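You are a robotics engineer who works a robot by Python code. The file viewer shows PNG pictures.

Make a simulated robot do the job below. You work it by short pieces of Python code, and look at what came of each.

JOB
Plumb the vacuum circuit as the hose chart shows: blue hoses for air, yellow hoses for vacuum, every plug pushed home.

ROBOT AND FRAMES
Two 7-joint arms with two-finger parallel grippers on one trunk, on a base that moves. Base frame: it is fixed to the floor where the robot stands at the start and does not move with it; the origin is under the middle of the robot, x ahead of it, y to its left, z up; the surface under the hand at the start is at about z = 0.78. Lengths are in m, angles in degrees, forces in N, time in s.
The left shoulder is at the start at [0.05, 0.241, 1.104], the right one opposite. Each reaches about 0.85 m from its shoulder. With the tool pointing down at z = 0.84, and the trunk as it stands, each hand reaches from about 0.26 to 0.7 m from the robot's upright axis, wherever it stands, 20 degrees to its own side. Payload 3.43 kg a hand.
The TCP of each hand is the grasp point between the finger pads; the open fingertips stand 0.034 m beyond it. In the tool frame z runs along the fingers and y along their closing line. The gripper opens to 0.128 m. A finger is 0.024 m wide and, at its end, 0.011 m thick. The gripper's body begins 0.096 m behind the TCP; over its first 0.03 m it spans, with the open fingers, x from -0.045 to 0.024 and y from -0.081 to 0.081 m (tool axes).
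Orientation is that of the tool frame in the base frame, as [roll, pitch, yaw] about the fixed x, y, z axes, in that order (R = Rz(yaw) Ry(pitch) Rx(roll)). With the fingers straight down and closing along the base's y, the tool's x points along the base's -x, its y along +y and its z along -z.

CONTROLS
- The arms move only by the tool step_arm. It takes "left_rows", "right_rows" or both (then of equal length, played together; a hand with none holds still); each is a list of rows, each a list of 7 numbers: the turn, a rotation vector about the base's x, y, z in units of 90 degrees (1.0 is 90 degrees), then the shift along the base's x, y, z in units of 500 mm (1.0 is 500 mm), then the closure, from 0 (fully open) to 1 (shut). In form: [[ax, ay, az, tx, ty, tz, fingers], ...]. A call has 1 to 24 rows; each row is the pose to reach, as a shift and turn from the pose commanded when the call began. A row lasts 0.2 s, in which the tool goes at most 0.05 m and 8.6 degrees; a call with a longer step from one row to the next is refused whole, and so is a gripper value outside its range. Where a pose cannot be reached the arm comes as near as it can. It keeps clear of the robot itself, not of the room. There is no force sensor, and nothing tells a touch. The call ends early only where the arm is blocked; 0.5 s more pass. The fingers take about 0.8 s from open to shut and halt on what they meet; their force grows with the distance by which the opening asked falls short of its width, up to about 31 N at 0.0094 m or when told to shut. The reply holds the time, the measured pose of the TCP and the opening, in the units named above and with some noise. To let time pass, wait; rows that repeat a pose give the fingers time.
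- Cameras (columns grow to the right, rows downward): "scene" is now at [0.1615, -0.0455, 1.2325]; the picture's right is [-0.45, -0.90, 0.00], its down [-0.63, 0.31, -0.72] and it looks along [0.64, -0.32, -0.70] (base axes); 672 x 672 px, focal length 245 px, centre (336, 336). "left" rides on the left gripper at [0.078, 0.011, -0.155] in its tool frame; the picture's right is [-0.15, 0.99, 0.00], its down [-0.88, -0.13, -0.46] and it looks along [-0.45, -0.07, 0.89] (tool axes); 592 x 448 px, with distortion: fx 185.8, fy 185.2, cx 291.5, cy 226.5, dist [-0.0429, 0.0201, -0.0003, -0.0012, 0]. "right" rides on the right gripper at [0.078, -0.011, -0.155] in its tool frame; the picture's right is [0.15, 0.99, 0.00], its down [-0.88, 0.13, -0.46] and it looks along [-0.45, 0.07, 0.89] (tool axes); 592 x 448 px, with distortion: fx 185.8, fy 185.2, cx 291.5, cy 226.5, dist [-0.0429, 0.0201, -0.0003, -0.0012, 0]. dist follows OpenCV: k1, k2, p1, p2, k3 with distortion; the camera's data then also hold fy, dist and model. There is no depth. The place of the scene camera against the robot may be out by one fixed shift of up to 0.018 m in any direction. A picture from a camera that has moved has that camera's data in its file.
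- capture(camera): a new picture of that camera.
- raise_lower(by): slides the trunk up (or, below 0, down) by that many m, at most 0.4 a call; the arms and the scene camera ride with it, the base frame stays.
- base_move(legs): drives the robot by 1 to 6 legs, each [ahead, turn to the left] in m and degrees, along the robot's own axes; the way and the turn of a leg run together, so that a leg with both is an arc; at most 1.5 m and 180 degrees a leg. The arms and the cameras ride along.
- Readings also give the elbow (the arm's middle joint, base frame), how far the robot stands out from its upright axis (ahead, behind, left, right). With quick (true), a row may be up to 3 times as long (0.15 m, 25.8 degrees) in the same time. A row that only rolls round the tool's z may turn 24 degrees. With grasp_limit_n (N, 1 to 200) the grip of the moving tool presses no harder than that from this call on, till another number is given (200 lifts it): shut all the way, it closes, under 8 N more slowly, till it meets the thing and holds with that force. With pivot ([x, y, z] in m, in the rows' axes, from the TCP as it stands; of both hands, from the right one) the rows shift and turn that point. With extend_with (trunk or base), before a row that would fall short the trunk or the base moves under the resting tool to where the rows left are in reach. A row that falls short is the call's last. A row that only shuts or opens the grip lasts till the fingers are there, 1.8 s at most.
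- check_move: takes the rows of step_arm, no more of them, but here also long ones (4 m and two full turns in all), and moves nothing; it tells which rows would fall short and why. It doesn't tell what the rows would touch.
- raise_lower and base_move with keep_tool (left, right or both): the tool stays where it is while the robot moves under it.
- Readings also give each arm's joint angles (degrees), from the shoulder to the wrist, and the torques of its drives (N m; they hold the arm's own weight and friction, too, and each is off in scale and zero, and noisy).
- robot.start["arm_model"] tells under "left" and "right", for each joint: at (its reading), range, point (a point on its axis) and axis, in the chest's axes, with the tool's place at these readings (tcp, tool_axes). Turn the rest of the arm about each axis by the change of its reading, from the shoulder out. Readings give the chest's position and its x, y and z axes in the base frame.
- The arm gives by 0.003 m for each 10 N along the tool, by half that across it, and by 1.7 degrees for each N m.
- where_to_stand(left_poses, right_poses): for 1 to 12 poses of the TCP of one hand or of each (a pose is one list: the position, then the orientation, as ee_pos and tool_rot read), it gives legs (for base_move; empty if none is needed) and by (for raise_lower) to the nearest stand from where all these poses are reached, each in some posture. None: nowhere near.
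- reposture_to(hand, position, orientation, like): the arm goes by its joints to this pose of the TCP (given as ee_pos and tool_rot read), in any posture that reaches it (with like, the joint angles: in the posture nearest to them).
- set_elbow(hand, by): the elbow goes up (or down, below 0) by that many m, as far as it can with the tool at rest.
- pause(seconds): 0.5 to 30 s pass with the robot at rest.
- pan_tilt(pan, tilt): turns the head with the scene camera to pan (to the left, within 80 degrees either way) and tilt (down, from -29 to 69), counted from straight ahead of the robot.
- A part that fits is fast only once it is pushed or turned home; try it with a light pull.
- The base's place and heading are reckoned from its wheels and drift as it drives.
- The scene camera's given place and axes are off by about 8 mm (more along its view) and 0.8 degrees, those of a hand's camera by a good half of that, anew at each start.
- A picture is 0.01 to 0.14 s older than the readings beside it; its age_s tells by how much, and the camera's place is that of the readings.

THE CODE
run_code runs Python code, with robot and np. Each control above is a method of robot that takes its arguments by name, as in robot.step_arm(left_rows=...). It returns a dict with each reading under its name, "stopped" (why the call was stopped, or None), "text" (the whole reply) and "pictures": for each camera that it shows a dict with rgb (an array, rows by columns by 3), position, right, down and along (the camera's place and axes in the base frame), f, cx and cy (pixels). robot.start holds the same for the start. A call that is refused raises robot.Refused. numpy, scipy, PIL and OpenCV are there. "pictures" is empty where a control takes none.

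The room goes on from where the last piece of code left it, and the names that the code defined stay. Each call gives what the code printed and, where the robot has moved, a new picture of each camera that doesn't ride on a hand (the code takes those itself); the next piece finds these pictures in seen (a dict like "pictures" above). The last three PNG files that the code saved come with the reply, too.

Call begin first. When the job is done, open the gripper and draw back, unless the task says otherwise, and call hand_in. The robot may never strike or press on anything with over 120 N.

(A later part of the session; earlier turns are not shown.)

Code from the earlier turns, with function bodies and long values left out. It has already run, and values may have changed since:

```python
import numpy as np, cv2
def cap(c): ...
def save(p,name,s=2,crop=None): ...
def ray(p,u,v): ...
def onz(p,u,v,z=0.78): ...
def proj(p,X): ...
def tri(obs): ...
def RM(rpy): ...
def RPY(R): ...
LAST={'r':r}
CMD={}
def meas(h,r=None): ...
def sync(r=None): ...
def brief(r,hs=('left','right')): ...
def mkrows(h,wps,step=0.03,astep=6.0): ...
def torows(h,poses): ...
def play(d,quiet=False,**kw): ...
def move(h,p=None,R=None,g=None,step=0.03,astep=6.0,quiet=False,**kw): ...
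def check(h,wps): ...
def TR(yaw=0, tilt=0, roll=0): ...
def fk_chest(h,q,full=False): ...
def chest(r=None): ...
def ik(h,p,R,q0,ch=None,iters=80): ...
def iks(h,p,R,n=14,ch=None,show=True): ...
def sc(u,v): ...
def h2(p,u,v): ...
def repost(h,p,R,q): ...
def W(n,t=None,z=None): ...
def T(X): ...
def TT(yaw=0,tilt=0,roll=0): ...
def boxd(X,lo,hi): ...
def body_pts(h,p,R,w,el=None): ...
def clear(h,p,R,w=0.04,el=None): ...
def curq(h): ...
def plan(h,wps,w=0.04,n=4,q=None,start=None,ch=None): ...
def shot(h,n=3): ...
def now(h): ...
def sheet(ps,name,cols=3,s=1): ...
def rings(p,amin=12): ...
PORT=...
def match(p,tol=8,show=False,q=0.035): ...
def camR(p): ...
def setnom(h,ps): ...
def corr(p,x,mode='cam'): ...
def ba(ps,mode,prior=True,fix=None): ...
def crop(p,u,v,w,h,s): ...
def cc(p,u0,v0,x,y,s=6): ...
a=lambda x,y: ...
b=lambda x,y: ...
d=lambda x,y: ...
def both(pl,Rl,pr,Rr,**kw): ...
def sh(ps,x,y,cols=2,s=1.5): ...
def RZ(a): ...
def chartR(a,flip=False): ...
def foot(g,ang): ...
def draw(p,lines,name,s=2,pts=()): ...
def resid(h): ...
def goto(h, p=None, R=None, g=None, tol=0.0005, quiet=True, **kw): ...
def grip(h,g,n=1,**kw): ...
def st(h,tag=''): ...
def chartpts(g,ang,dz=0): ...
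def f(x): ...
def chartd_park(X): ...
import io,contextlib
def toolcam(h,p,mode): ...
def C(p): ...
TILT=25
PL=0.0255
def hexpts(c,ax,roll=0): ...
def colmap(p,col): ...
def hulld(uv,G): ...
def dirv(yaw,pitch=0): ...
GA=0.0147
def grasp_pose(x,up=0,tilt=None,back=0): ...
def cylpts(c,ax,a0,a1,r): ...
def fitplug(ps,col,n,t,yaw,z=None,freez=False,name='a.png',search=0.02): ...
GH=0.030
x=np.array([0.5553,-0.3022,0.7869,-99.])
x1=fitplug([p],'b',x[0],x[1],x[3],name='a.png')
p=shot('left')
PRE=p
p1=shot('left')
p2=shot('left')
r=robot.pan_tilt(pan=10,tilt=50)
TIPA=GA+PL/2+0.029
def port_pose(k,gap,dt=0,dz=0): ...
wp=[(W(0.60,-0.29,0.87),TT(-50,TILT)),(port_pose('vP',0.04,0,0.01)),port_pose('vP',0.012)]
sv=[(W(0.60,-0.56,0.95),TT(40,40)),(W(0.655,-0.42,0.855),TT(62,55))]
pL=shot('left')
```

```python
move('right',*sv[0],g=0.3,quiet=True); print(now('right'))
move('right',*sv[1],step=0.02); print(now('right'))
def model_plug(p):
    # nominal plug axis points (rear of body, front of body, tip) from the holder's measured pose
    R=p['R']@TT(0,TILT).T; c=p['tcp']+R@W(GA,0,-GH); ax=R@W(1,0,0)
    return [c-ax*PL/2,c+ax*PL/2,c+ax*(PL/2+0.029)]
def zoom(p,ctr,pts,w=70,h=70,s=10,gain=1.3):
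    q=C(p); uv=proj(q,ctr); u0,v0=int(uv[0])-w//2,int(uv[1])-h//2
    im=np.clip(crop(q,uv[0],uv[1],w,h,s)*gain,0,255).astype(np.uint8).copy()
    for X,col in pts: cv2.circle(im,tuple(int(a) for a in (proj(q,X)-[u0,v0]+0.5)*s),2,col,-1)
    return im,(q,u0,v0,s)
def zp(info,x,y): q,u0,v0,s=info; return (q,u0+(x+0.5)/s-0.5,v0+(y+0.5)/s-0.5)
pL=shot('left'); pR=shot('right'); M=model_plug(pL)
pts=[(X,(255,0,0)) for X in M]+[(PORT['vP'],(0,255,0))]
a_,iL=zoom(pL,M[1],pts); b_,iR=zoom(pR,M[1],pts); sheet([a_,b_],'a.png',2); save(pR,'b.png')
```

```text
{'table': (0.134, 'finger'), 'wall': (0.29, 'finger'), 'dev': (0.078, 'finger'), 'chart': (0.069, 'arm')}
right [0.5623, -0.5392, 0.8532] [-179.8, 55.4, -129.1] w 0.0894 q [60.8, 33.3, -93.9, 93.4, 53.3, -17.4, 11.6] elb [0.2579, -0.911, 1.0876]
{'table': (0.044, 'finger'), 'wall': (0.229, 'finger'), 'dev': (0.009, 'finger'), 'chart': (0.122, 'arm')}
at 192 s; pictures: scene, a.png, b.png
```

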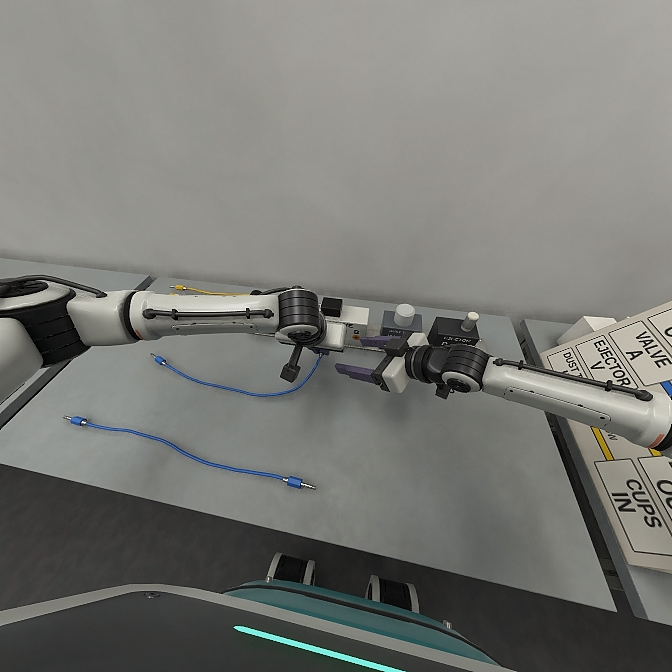

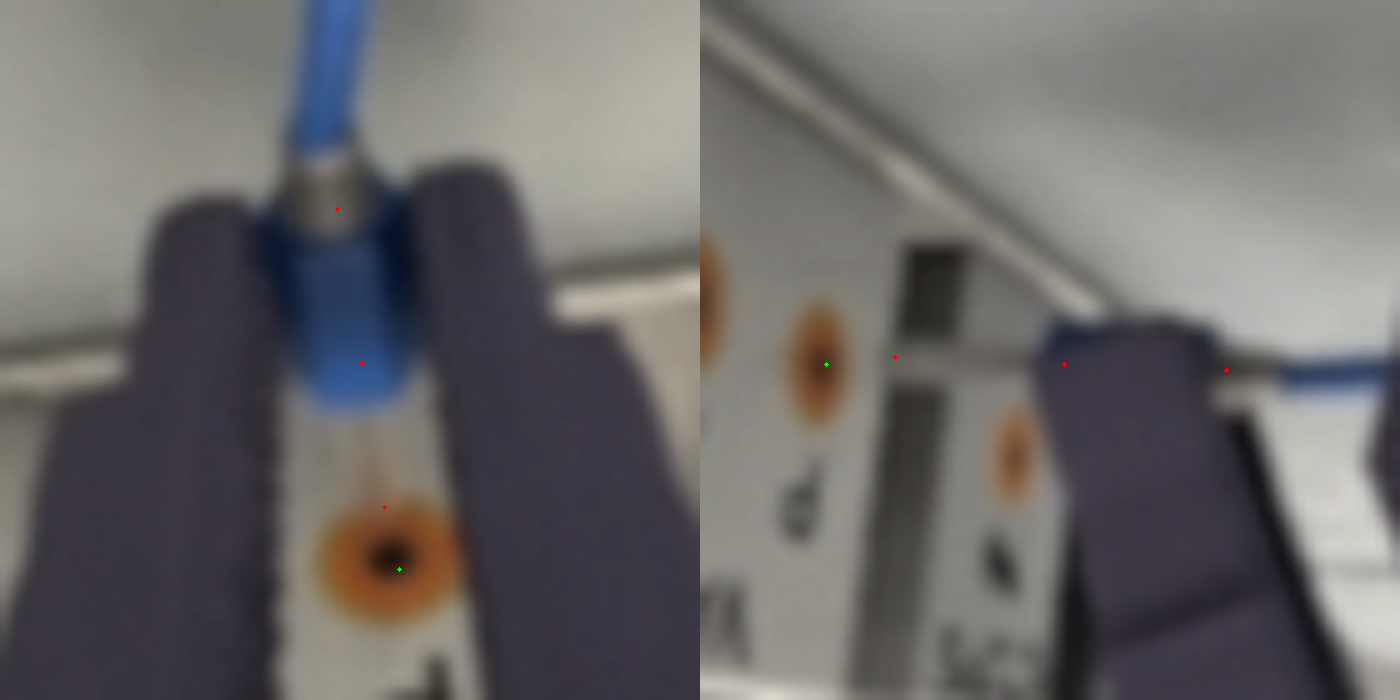

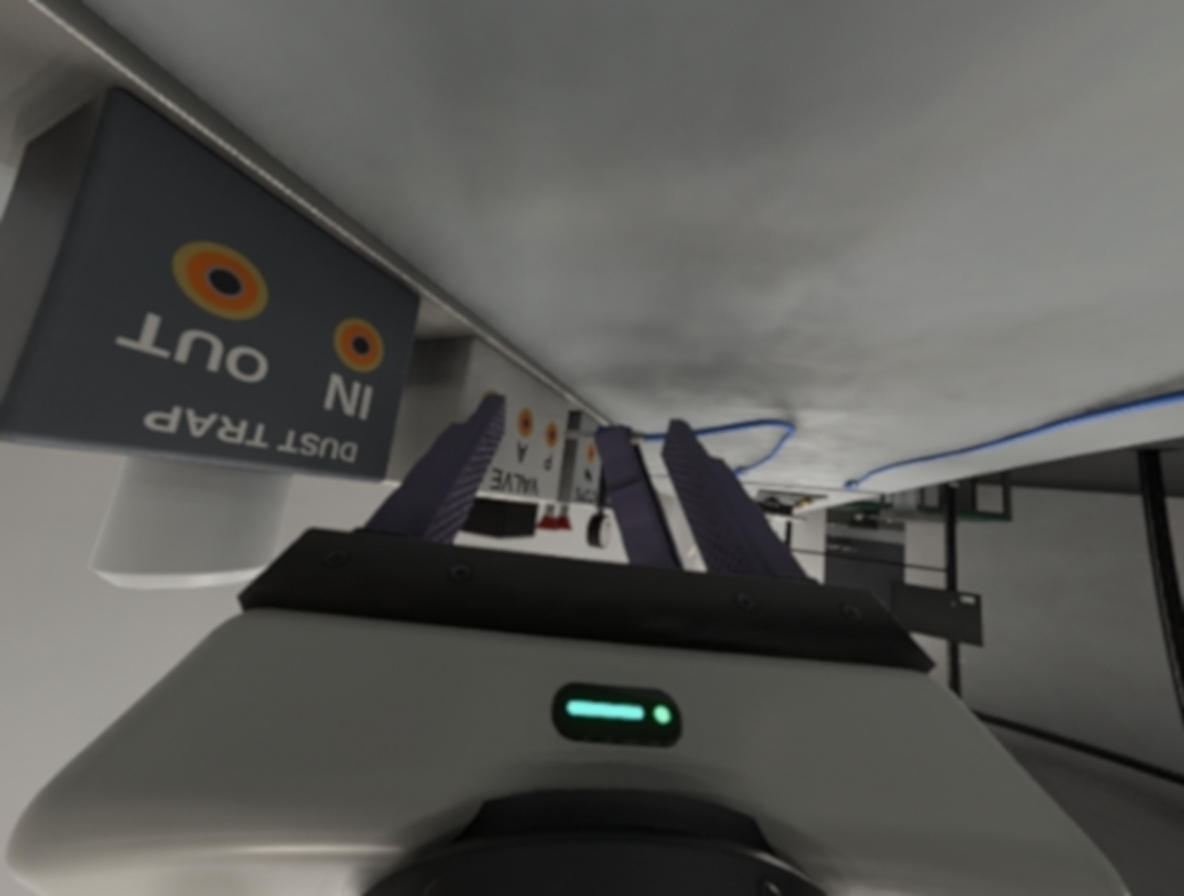

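```python
def nudge(h,dn=0,dt=0,dz=0,step=0.003,**kw):
    return move(h,CMD[h][0]+W(dn,dt,dz),step=step,quiet=True,**kw)
def tipoff(h,k):
    p,R=meas(h); M=model_plug({'tcp':p,'R':R}); return T(M[2]-PORT[k])*1000
def look2(k,h='left',o='right',name='a.png'):
    global pL,pR,iL,iR
    pL=shot(h); M=model_plug(pL); pts=[(X,(255,0,0)) for X in M]+[(PORT[k],(0,255,0))]
    a_,iL=zoom(pL,M[1],pts); ims=[a_]
    if o:
        pR=dict(cap(o)); pR['tcp'],pR['R']=meas(o); pR['h']=o
        b_,iR=zoom(pR,M[1],pts); ims.append(b_)
    sheet(ims,name,len(ims)); print('tip off mm',tipoff(h,k).round(1))
for d in [(0.005,0.001,0.001),(0.003,0,0),(0.002,0,0)]:
    nudge('left',*d); st('left'); print(tipoff('left','vP'))
look2('vP')
```

```text
tcp [ 0.6682 -0.3208  0.8533] res [-0.3  0.1 -1.6] [ 0.45 -0.    0.11] w 0.0156 tq [14.31, -1.0, 6.0, 1.12, -0.7, 0.14, 0.08] cz 1.2206
[-7.2947  1.4631 -0.5835]
 tcp [ 0.6712 -0.32    0.8529] res [-0.3  0.9 -2. ] [ 0.45 -0.    0.11] w 0.0156 tq [14.26, -0.84, 6.09, 0.88, -0.59, 0.17, 0.06] cz 1.2206
[-4.2925  2.2614 -0.9835]
 tcp [ 0.6739 -0.3214  0.8534] res [ 0.3 -0.5 -1.5] [ 0.45 -0.    0.01] w 0.0156 tq [14.7, -1.04, 6.12, 1.27, -0.56, 0.02, 0.04] cz 1.2206
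[-1.6668  0.7458 -0.4835]
tip off mm [-1.6  0.9 -0.4]
at 194 s; pictures: scene, a.png
```

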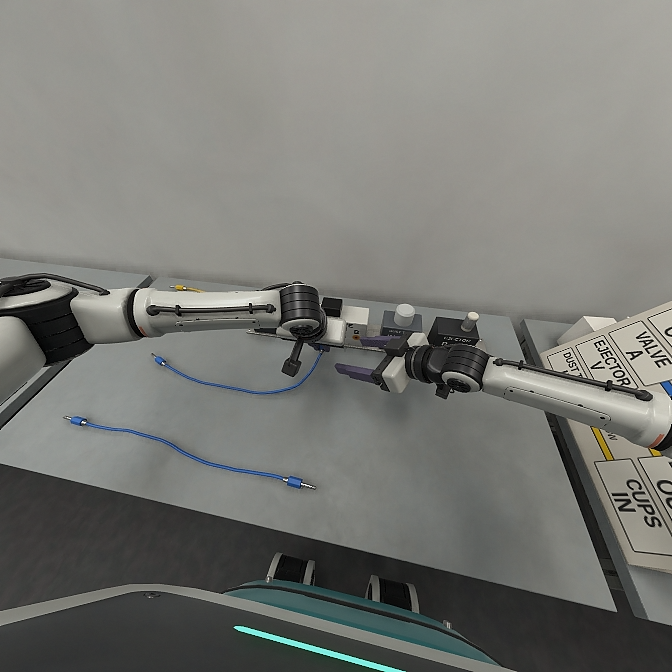

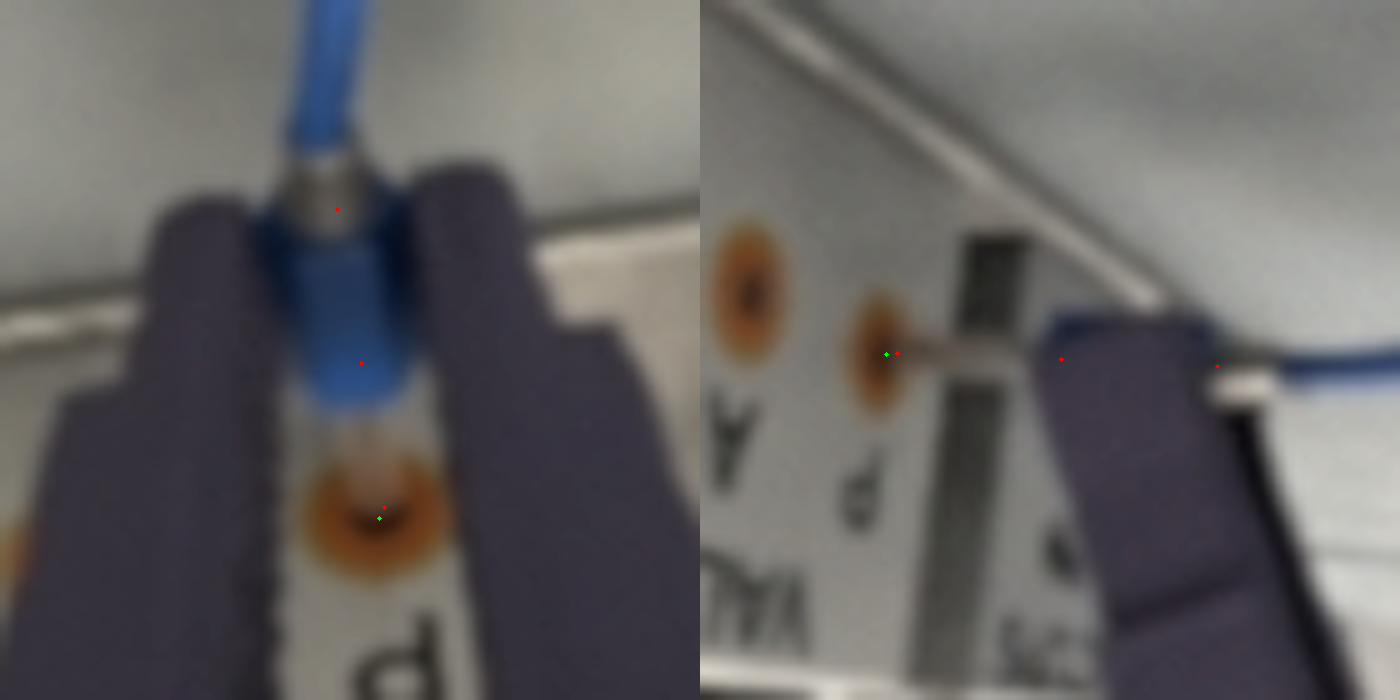

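```python
def push(h,k,n,d=0.003,lim=3.0):
    base=resid(h)[0]
    for i in range(n):
        r=nudge(h,d); rs_,ra=resid(h)
        print('tip',tipoff(h,k).round(1),'res',rs_.round(1),ra.round(1),'tq',r[h+'_joint torques'],r[h+'_gripper_width'])
        if r['stopped'] or rs_[0]<-lim: break
push('left','vP',6)
look2('vP')
```

```text
tip [0.6 1.1 0.2] res [-0.4 -0.2 -0.8] [ 0.5 -0.   0. ] tq [14.11, -1.09, 6.3, 0.38, -0.56, 0.21, 0.04] 0.0156
tip [4.  1.4 0.6] res [ 0.   0.1 -0.4] [ 0.5 -0.   0. ] tq [13.79, -0.29, 5.94, 0.84, -0.55, 0.09, 0.0] 0.0156
tip [5.1 0.8 0.6] res [-1.9 -0.5 -0.4] [ 0.5 -0.   0. ] tq [14.72, -0.56, 6.34, 0.49, -0.66, 0.04, 0.01] 0.0156
tip [ 9.4 -0.1  0. ] res [-0.6 -1.3 -1. ] [ 0.5 -0.  -0.1] tq [14.8, -0.39, 6.24, -0.14, -0.79, -0.03, 0.05] 0.0156
tip [10.9  0.3  1.5] res [-2.1 -0.8  0.6] [ 0.3  0.1 -0.1] tq [15.11, -0.4, 6.66, -0.22, -1.17, 0.02, 0.09] 0.0156
tip [14.9 -0.2  2. ] res [-1.1 -1.4  1. ] [ 0.3 -0.   0. ] tq [14.05, 0.81, 6.21, 0.26, -1.13, 0.15, 0.01] 0.0156
tip off mm [14.9 -0.3  2. ]
at 198 s; pictures: scene, a.png
```

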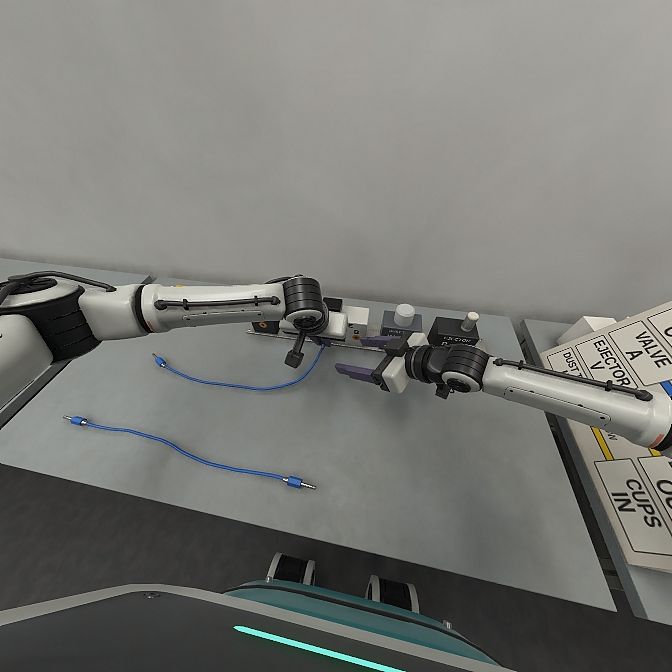

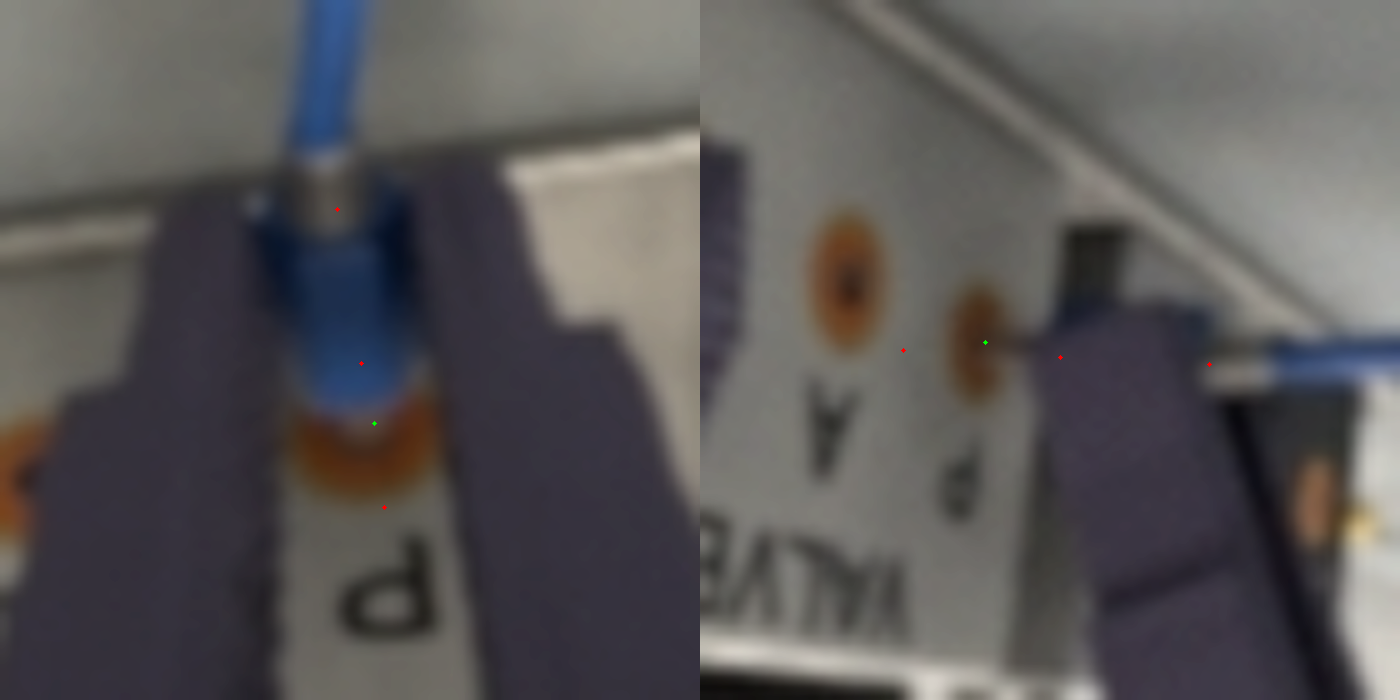

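```python
push('left','vP',9,d=0.002,lim=4.0)
look2('vP')
```

```text
tip [15.1 -0.2 -0.6] res [-2.8 -1.1 -1.5] [ 0.2  0.1 -0.1] tq [15.22, 0.07, 6.84, -0.17, -1.22, 0.05, 0.04] 0.0156
tip [16.4  1.9  0.5] res [-3.5  1.  -0.4] [ 0.2  0.1 -0.1] tq [15.34, 0.01, 6.75, -1.46, -1.42, 0.28, 0.0] 0.0156
off left [-0.0046 -0.0007  0.    ] 0.29
tip [17.5 -0.6  0.8] res [-4.4 -1.6  0. ] [ 0.2  0.2 -0.1] tq [15.57, -0.01, 6.94, -1.36, -1.69, 0.49, -0.04] 0.0156
tip off mm [17.6 -0.6  0.8]
at 200 s; pictures: scene, a.png
```

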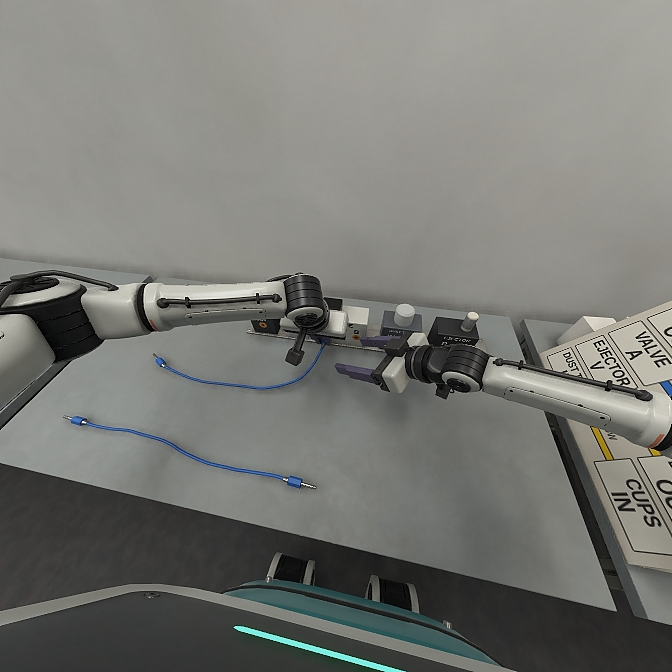

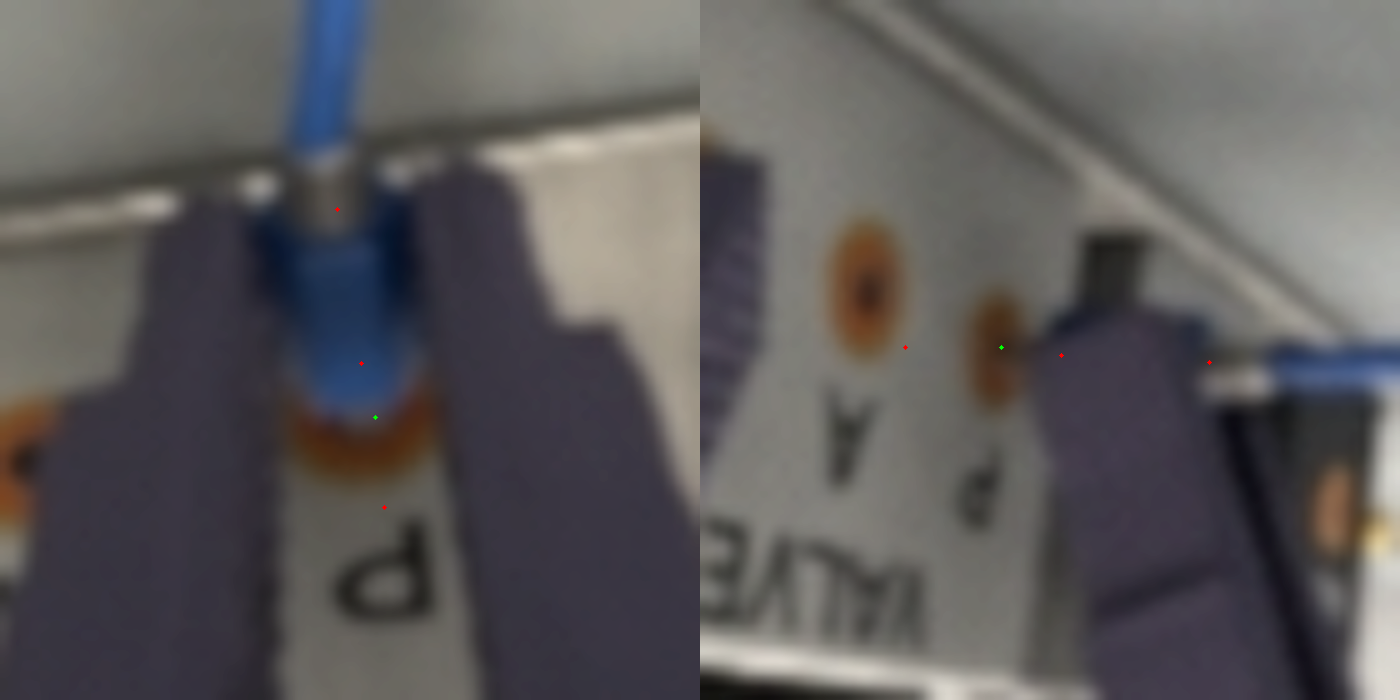

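```python
def force(h,tq0,r=None):
    r=r or LAST['r']; cp,cR=chest(r)
    pc,Rc,pts_,axs=fk_chest(h,r[h+'_joint angles'],True)
    pp=pc+Rc@np.array([0,0,0.03])
    J=np.cross(axs,pp-pts_); w=1/np.array([.7,.7,.5,.5,.12,.12,.1])
    F=np.linalg.lstsq(J*w[:,None],(np.array(r[h+'_joint torques'])-tq0)*w,rcond=None)[0]
    return T(cR@F)
TQ0=np.array([14.3,-0.8,6.1,0.9,-0.58,0.13,0.04])
print(force('left',TQ0))
def push(h,k,n,d=0.002,flim=25,rlim=14,tmax=30):
    for i in range(n):
        r=nudge(h,d); rs_,ra=resid(h); F=force(h,TQ0); tp=tipoff(h,k)
        print('tip',tp.round(1),'res',rs_.round(1),ra.round(1),'F',F.round(1),r[h+'_gripper_width'])
        if r['stopped'] or rs_[0]<-rlim or F[0]>flim or tp[0]>tmax: break
_play=play
def play(d,quiet=False,**kw):
    buf=io.StringIO()
    with contextlib.redirect_stdout(buf): r=_play(d,quiet=quiet,**kw)
    for l in buf.getvalue().splitlines():
        if not(l.startswith('off') and MUTE[0]): print(l)
    return r
MUTE=[True]
push('left','vP',5,flim=18)
look2('vP')
```

```text
[ 6.901   0.13   -2.5715]
tip [18.1  0.7  0.1] res [-5.7 -0.3 -0.5] [ 0.4  0.4 -0.1] F [10.  -1.  -3.8] 0.0156
tip [22.1 -0.5  0.9] res [-3.7 -1.7  0.4] [ 0.4  0.5 -0. ] F [ 9.7 -0.7 -3.5] 0.0156
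tip [23.6  0.2  0.2] res [-4.2 -1.1 -0.3] [0.4 0.5 0.1] F [ 8.8 -0.7 -0.8] 0.0156
tip [23.8  0.4 -0.3] res [-5.9 -0.9 -0.7] [0.4 0.6 0.1] F [ 9.1 -0.7 -1.7] 0.0156
tip [27.6  0.8  0.4] res [-4.1 -0.4  0. ] [ 0.4  0.6 -0. ] F [ 8.8 -0.7 -1.3] 0.0156
tip off mm [27.7  0.8  0.3]
at 203 s; pictures: scene, a.png
```

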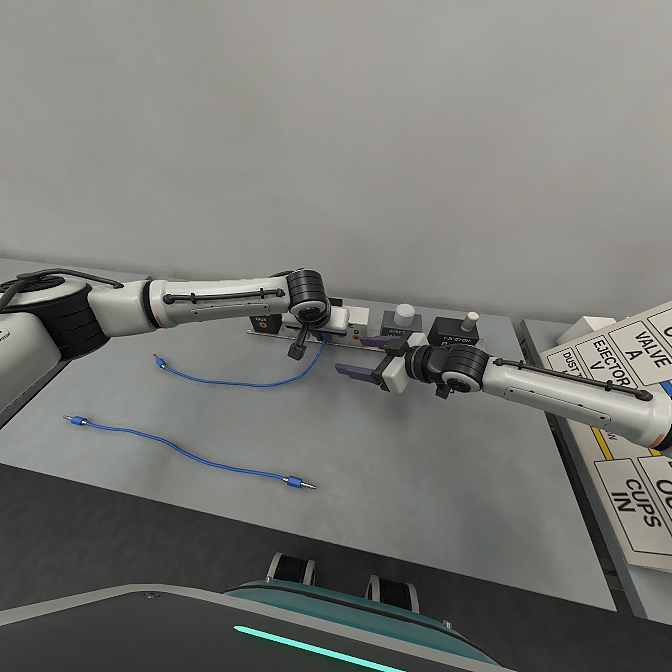

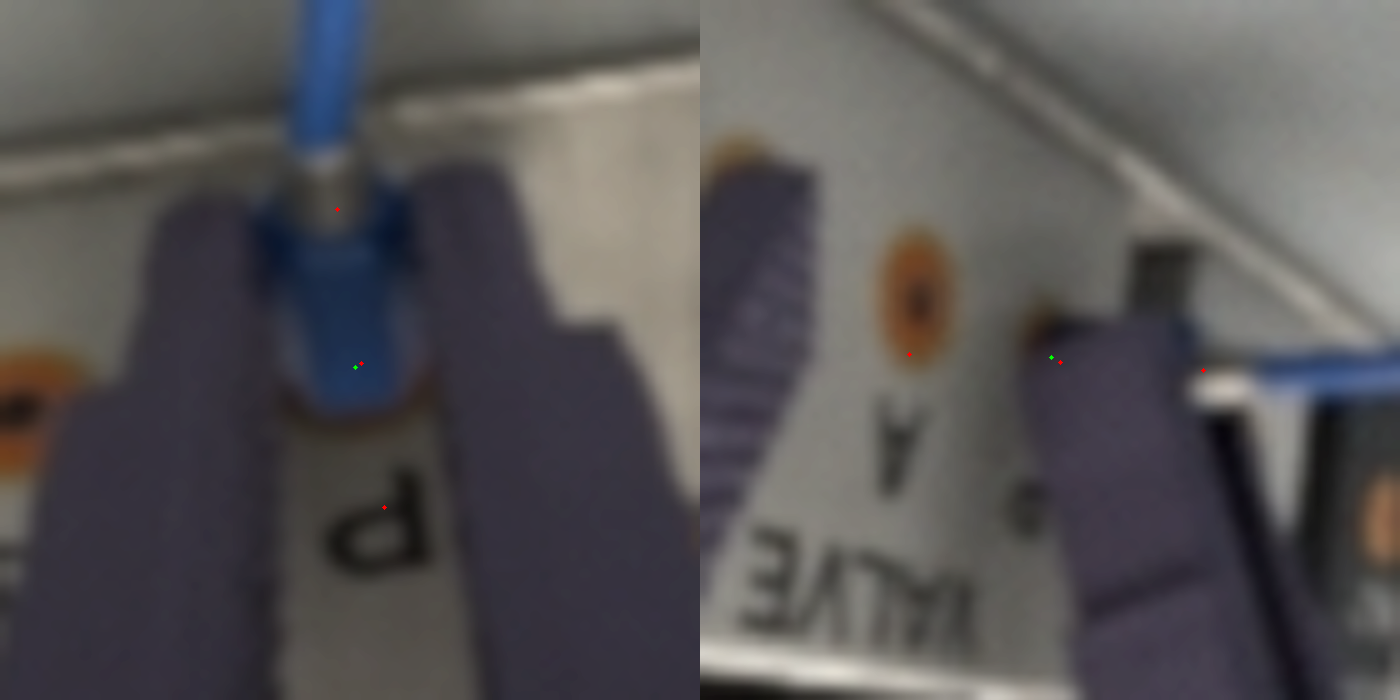

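```python
push('left','vP',6,flim=19,tmax=34)
look2('vP')
print('pull')
for i in range(7):
    r=nudge('left',-0.002); rs_,ra=resid('left'); F=force('left',TQ0); print('tip',tipoff('left','vP').round(1),'res',rs_.round(1),'F',F.round(1))
    if F[0]<-3.5: break
look2('vP',name='b.png')
```

```text
tip [29.9  0.3  0.3] res [-3.8 -0.8 -0.1] [ 0.4  0.6 -0. ] F [ 8.8  0.  -0.3] 0.0156
tip [29.9  0.3  0.2] res [-5.8 -0.9 -0.1] [0.5 0.7 0. ] F [13.2 -0.7 -2.4] 0.0156
tip [29.9  0.3  0. ] res [-7.6 -0.9  0. ] [ 0.5  1.  -0.1] F [16.7 -0.8 -2.5] 0.0156
tip [30.   0.4 -0.3] res [-9.4 -0.8 -0.1] [0.5 1.2 0. ] F [19.1 -0.8 -3. ] 0.0156
tip off mm [30.   0.3 -0.3]
pull
tip [30.   0.3 -0.4] res [-7.4 -0.9 -0.2] F [17.5 -0.6 -2.5]
tip [30.   0.3 -0.3] res [-5.5 -1.  -0.3] F [14.1 -0.5 -2.6]
tip [30.   0.3 -0.2] res [-3.6 -0.9 -0.4] F [ 9.2  0.7 -0.4]
tip [30.   0.3 -0.2] res [-1.7 -0.8 -0.6] F [ 6.4  0.9 -1. ]
tip [29.8  0.2  0.2] res [ 0.  -0.9 -0.4] F [1.7 1.9 1.1]
tip [29.7  0.1  0.1] res [ 1.9 -0.8 -0.6] F [-2.8  2.8  4.4]
tip [29.7  0.3  0.4] res [ 3.7 -0.8 -0.7] F [-6.1  2.7  4.8]
tip off mm [29.7  0.2  0.3]
at 209 s; pictures: scene, a.png, b.png
```

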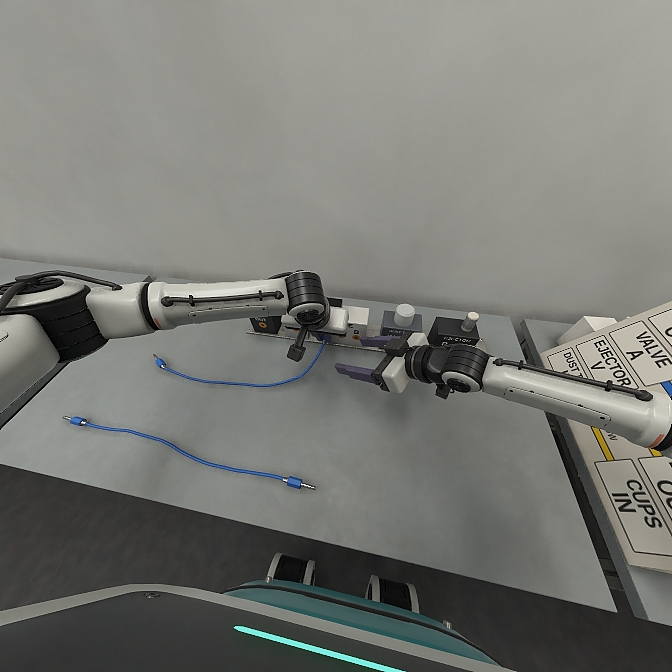

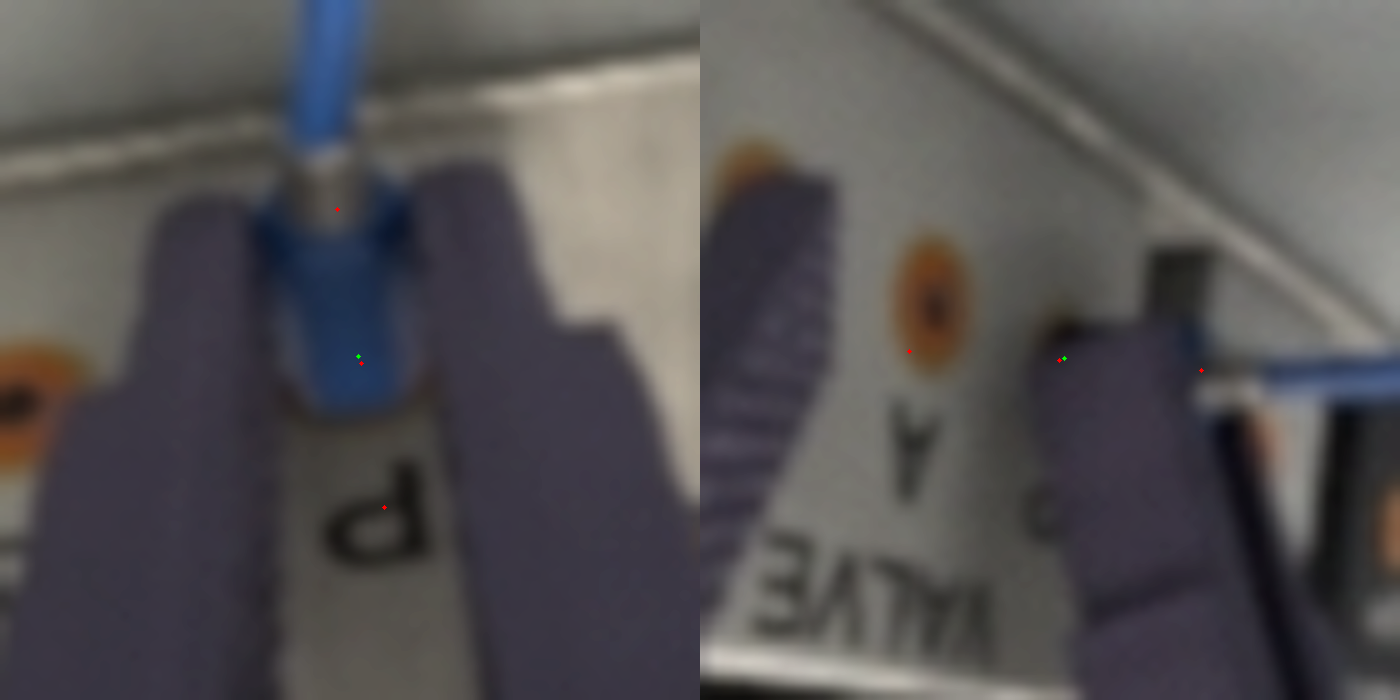

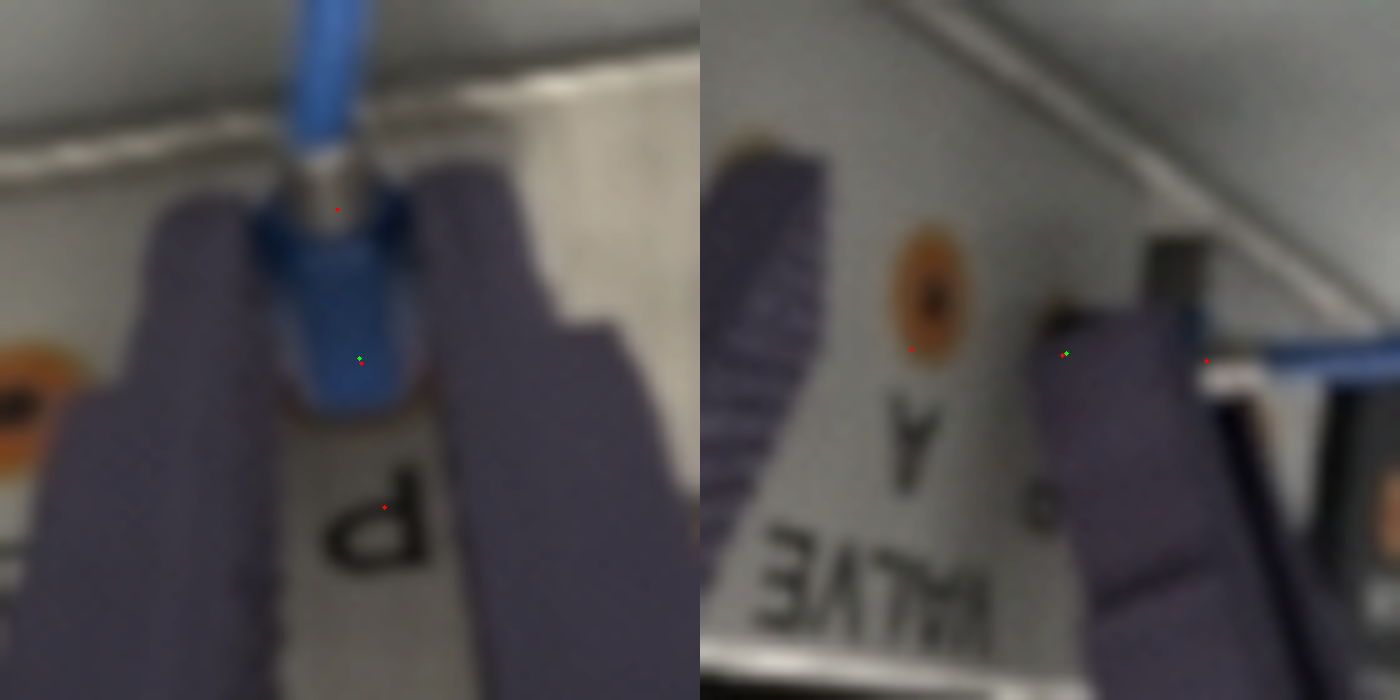

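```python
def release(h,k):
    d=resid(h)[0][0]/1000
    nudge(h,d+0.006,step=0.003); print('reseat',tipoff(h,k).round(1),force(h,TQ0).round(1))
    nudge(h,-0.0058,step=0.003)
    grip(h,0.86); grip(h,0.74)
    pp,RR=CMD[h]; move(h,pp+W(-0.012,0,0.03),step=0.01,quiet=True); move(h,pp+W(-0.03,0,0.07),step=0.02,quiet=True)
release('left','vP')
pL=shot('left'); pR=shot('right')
home=[PORT['vP'],PORT['vP']-W(PL,0,0)]
pts=[(X,(255,0,0)) for X in home]
sheet([zoom(pL,home[0],pts)[0],zoom(pR,home[0],pts)[0]],'a.png',2); save(pL,'b.png')
```

```text
reseat [29.8  0.2  0.3] [11.   1.1 -1.3]
at 216 s; pictures: scene, a.png, b.png
```

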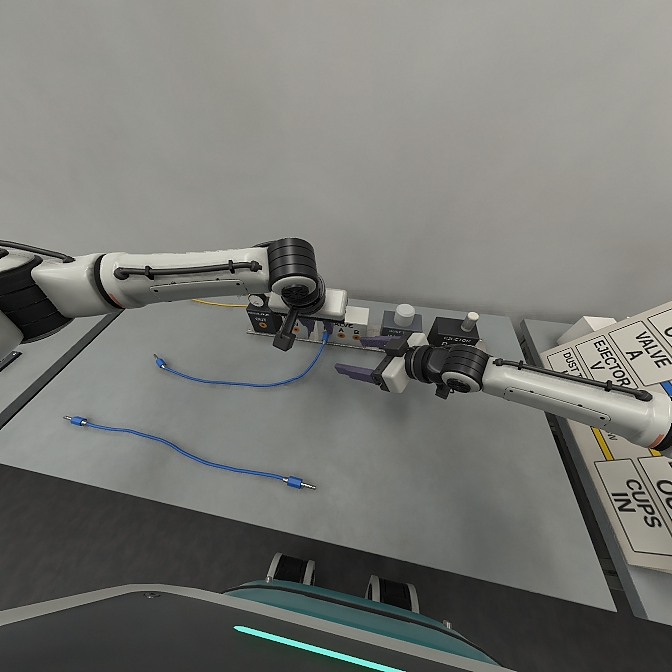

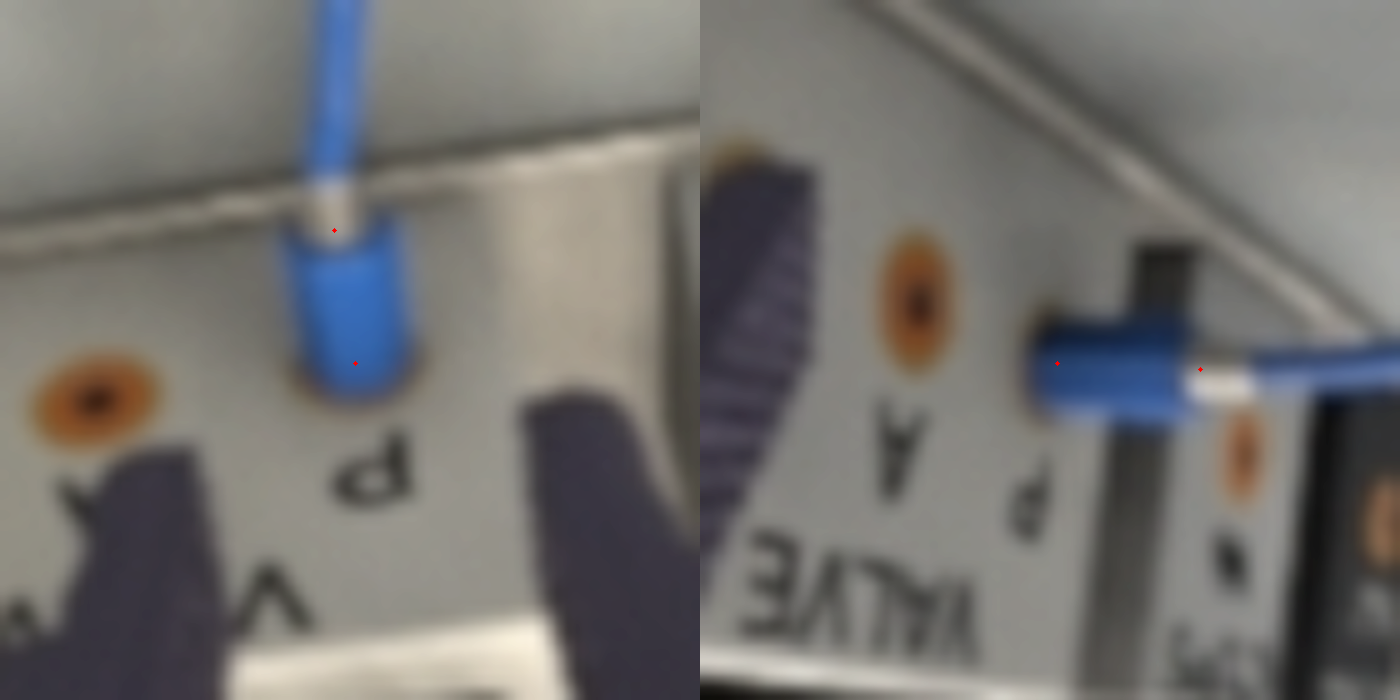

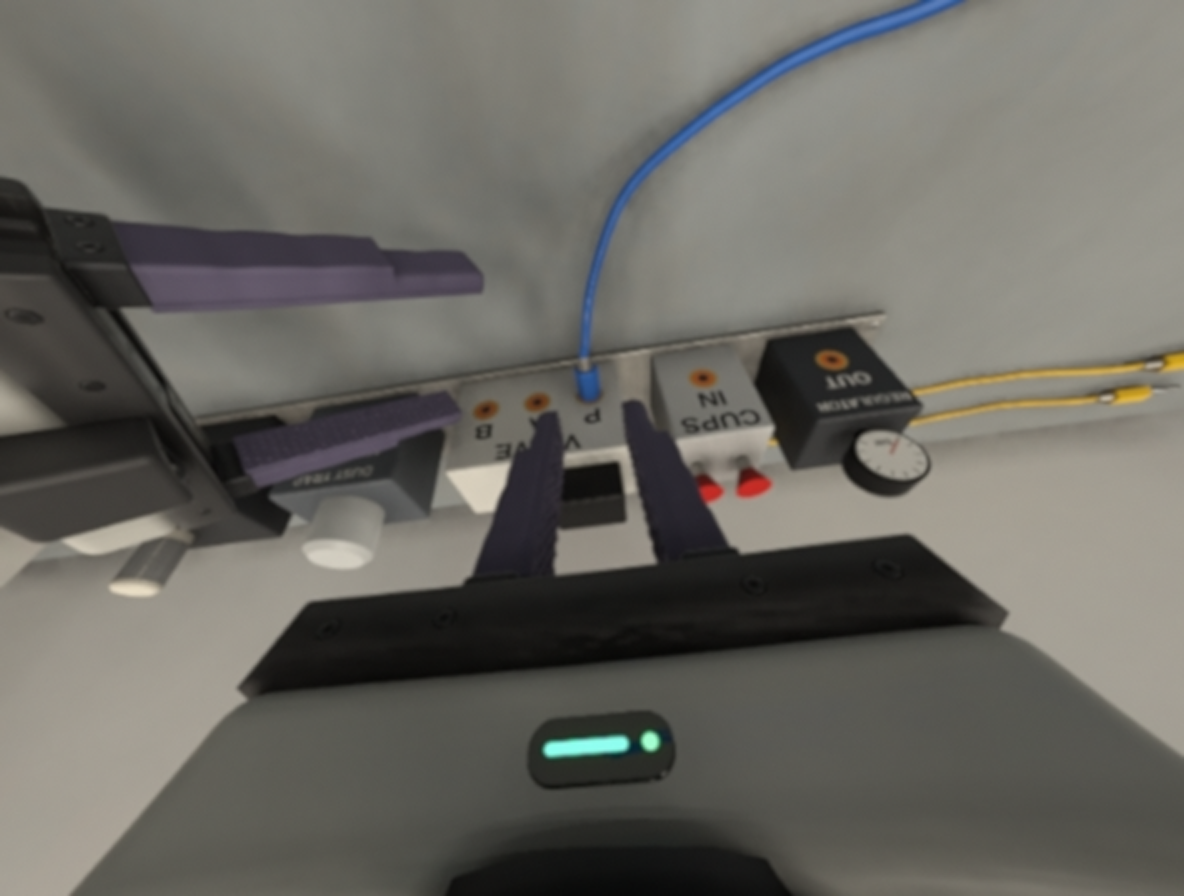

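```python
def right_away():
    pp,RR=CMD['right']; move('right',pp+W(-0.04,-0.04,0.04),quiet=True)
    move('right',W(0.56,-0.6,1.02),TT(10,25),g=0.6,quiet=True)
right_away(); print(now('right'))
S=cap('scene')
def sxy(S,u,v,z=0.787): return T(onz(S,u,v,z))
a_=sxy(S,161,362); b_=sxy(S,155,354); c_=sxy(S,167,370); print(a_,b_,c_)
yaw=np.degrees(np.arctan2(*(b_-c_)[[1,0]])); print(yaw)
GA=0.016; TIPA=GA+PL/2+0.030
x0=np.r_[a_,yaw]
wp=[(W(0.62,-0.1,0.96),TT(20,25)),grasp_pose(x0,0.07)]
plan('left',wp); check('left',wp)
```

```text
{'table': (0.203, 'finger'), 'wall': (0.359, 'finger'), 'dev': (0.157, 'finger'), 'chart': (0.108, 'arm')}
[0.5858 0.1    0.787 ] [0.6066 0.133  0.787 ] [0.566  0.0685 0.787 ]
57.830990073962326
[ 0.62 -0.1   0.96] err 0.000 mg 25 [ 76.  69. -82. 119.  59. -79.  71.] {'table': (0.118, 'finger'), 'wall': (0.262, 'finger'), 'dev': (0.044, 'finger'), 'chart': (0.593, 'body')}
[0.577 0.086 0.887] err 0.000 mg 26 [ 60.  81. -78. 103.  55. -72.  89.] {'table': (0.071, 'finger'), 'wall': (0.298, 'body'), 'dev': (0.094, 'finger'), 'chart': (0.778, 'body')}
every row is in reach
at 219 s; pictures: scene
```

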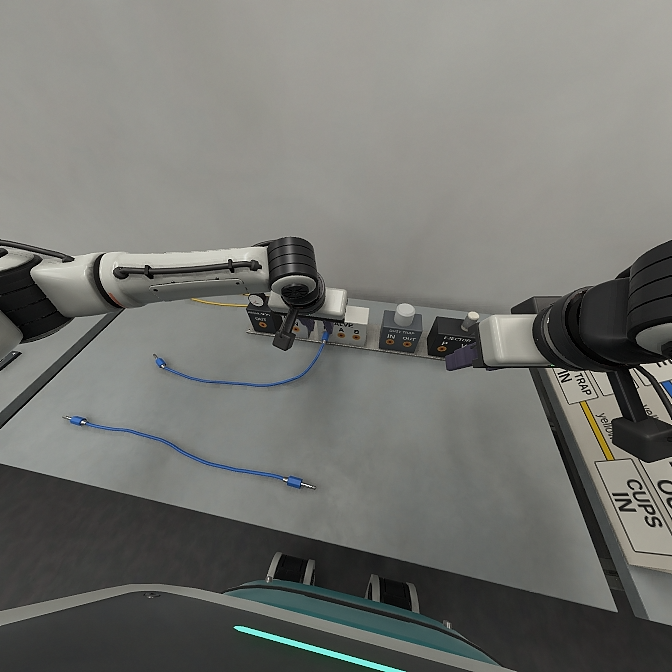

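```python
PR=0.008
def hover(h,col,x0,up=0.07,search=0.03):
    goto(h,*grasp_pose(x0,up),g=0.65,tol=0.002)
    p=shot(h); x=fitplug([p],col,x0[0],x0[1],x0[3],search=search); save(p,'b.png'); return x
move('left',*wp[0],quiet=True)
x=hover('left','b',x0)
```

```text
plug n,t,z,yaw,pad [ 0.5879  0.0963  0.787  59.0506  0.0272] rms 0.084
at 225 s; pictures: scene, a.png, b.png
```

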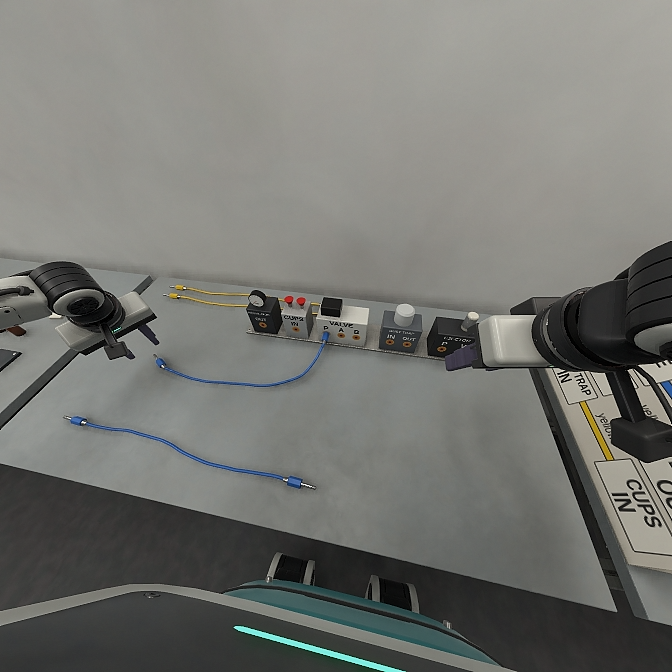

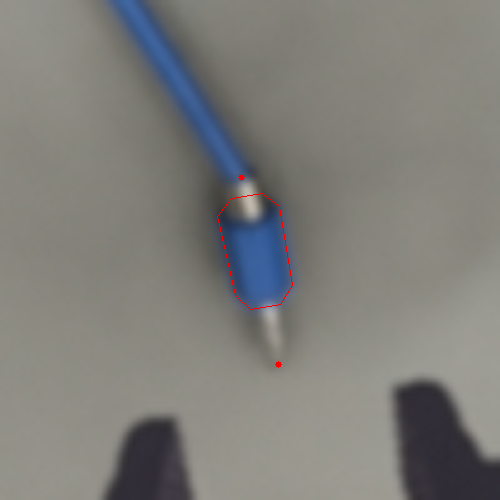

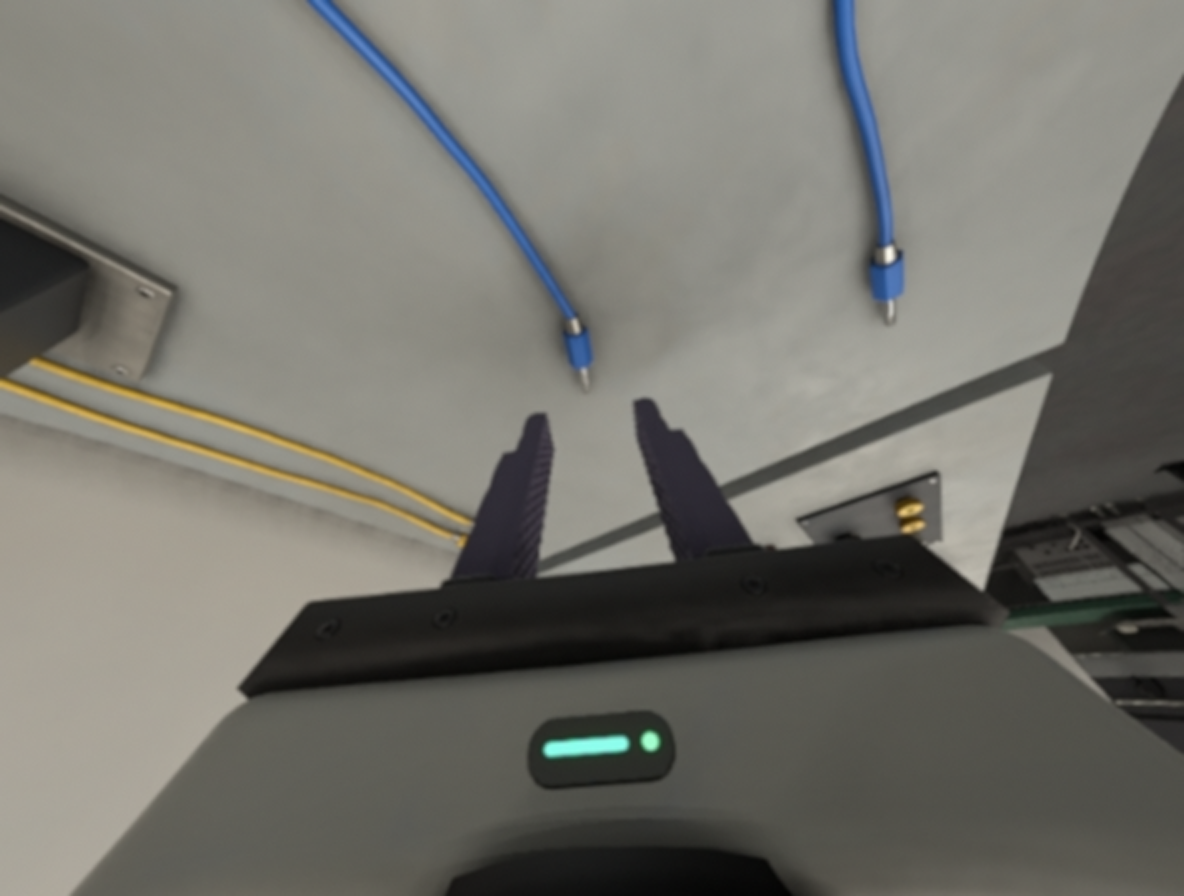

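```python
HOLD={}
def pick(h,col,x,opening=0.73,lift=0.045):
    x=np.array(x,float)
    goto(h,*grasp_pose(x,0.012),g=opening,step=0.015,tol=0.001)
    p=shot(h); x1=fitplug([p],col,x[0],x[1],x[3],name=None,search=0.008); x[:2]=x1[:2]; x[3]=(x[3]+x1[3])/2
    goto(h,*grasp_pose(x,0.0),step=0.006)
    p0=shot(h); x2=fitplug([p0],col,x[0],x[1],x[3],name=None,search=0.008)
    d=W(x2[:3])-p0['tcp']; ax=dirv(x[3]); ga=d@ax; gh=-d[2]; lat=d@np.cross([0,0,1],ax)
    print('in hand: ahead %.4f below %.4f lateral %.4f'%(ga,gh,lat))
    if abs(ga-GA)>0.003 or abs(gh-GH)>0.0025 or abs(lat)>0.004: print('NOT closing'); save(p0,'b.png'); return False
    HOLD[h]=(ga,gh)
    grip(h,0.88); grip(h,1.0,2); st(h,'closed')
    p1=shot(h)
    move(h,CMD[h][0]+[0,0,lift],step=0.012,quiet=True)
    p2=shot(h); print('w',p2['w'])
    sheet([crop(q,295,215,70,90,6) for q in (p0,p1,p2)],'c.png',3)
    return True
def model_plug(p,h=None):
    ga,gh=HOLD[h or p['h']]
    R=p['R']@TT(0,TILT).T; c=p['tcp']+R@W(ga,0,-gh); ax=R@W(1,0,0)
    return [c-ax*PL/2,c+ax*PL/2,c+ax*(PL/2+0.030)]
def tipoff(h,k):
    p,R=meas(h); M=model_plug({'tcp':p,'R':R,'h':h}); return T(M[2]-PORT[k])*1000
def port_pose(h,k,gap,dt=0,dz=0):
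    ga,gh=HOLD[h]; return PORT[k]+W(-gap-ga-PL/2-0.030,dt,gh+dz),TT(0,TILT)
ok=pick('left','b',x)
if ok:
    wp=[(W(0.59,-0.04,0.865),TT(35,TILT)),port_pose('left','reg',0.04,0,0.005)]
    plan('left',wp,w=0.016)
    play({'left':mkrows('left',[(a,b,1.0) for a,b in wp],step=0.015,astep=5)},quiet=True)
    goto('left',*port_pose('left','reg',0.012),step=0.01)
    look2('reg',o=None); save(pL,'b.png')
```

```text
plug n,t,z,yaw,pad [ 0.589   0.0948  0.787  59.7441 -0.2273] rms 0.095
plug n,t,z,yaw,pad [ 0.588   0.0965  0.787  59.2888 -0.4387] rms 0.109
in hand: ahead 0.0159 below 0.0313 lateral 0.0013
closed tcp [0.5805 0.0814 0.8169] res [-0.3  0.3 -0.1] [ 0.09 -0.05 -0.2 ] w 0.0158 tq [9.7, 4.78, 5.48, -0.72, -0.45, -0.14, -0.02] cz 1.2214
w 0.0158
[ 0.59  -0.04   0.865] err 0.000 mg 29 [ 55.  73. -78. 114.  46. -71.  85.] {'table': (0.047, 'finger'), 'wall': (0.299, 'body'), 'dev': (0.105, 'body'), 'chart': (0.767, 'body')}
[ 0.634 -0.142  0.859] err 0.000 mg 29 [ 54.  63. -75. 111.  49. -64.  54.] {'table': (0.044, 'finger'), 'wall': (0.292, 'finger'), 'dev': (0.072, 'finger'), 'chart': (0.689, 'body')}
tip off mm [-12.1   0.2   1.1]
at 240 s; pictures: scene, c.png, a.png, b.png
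```

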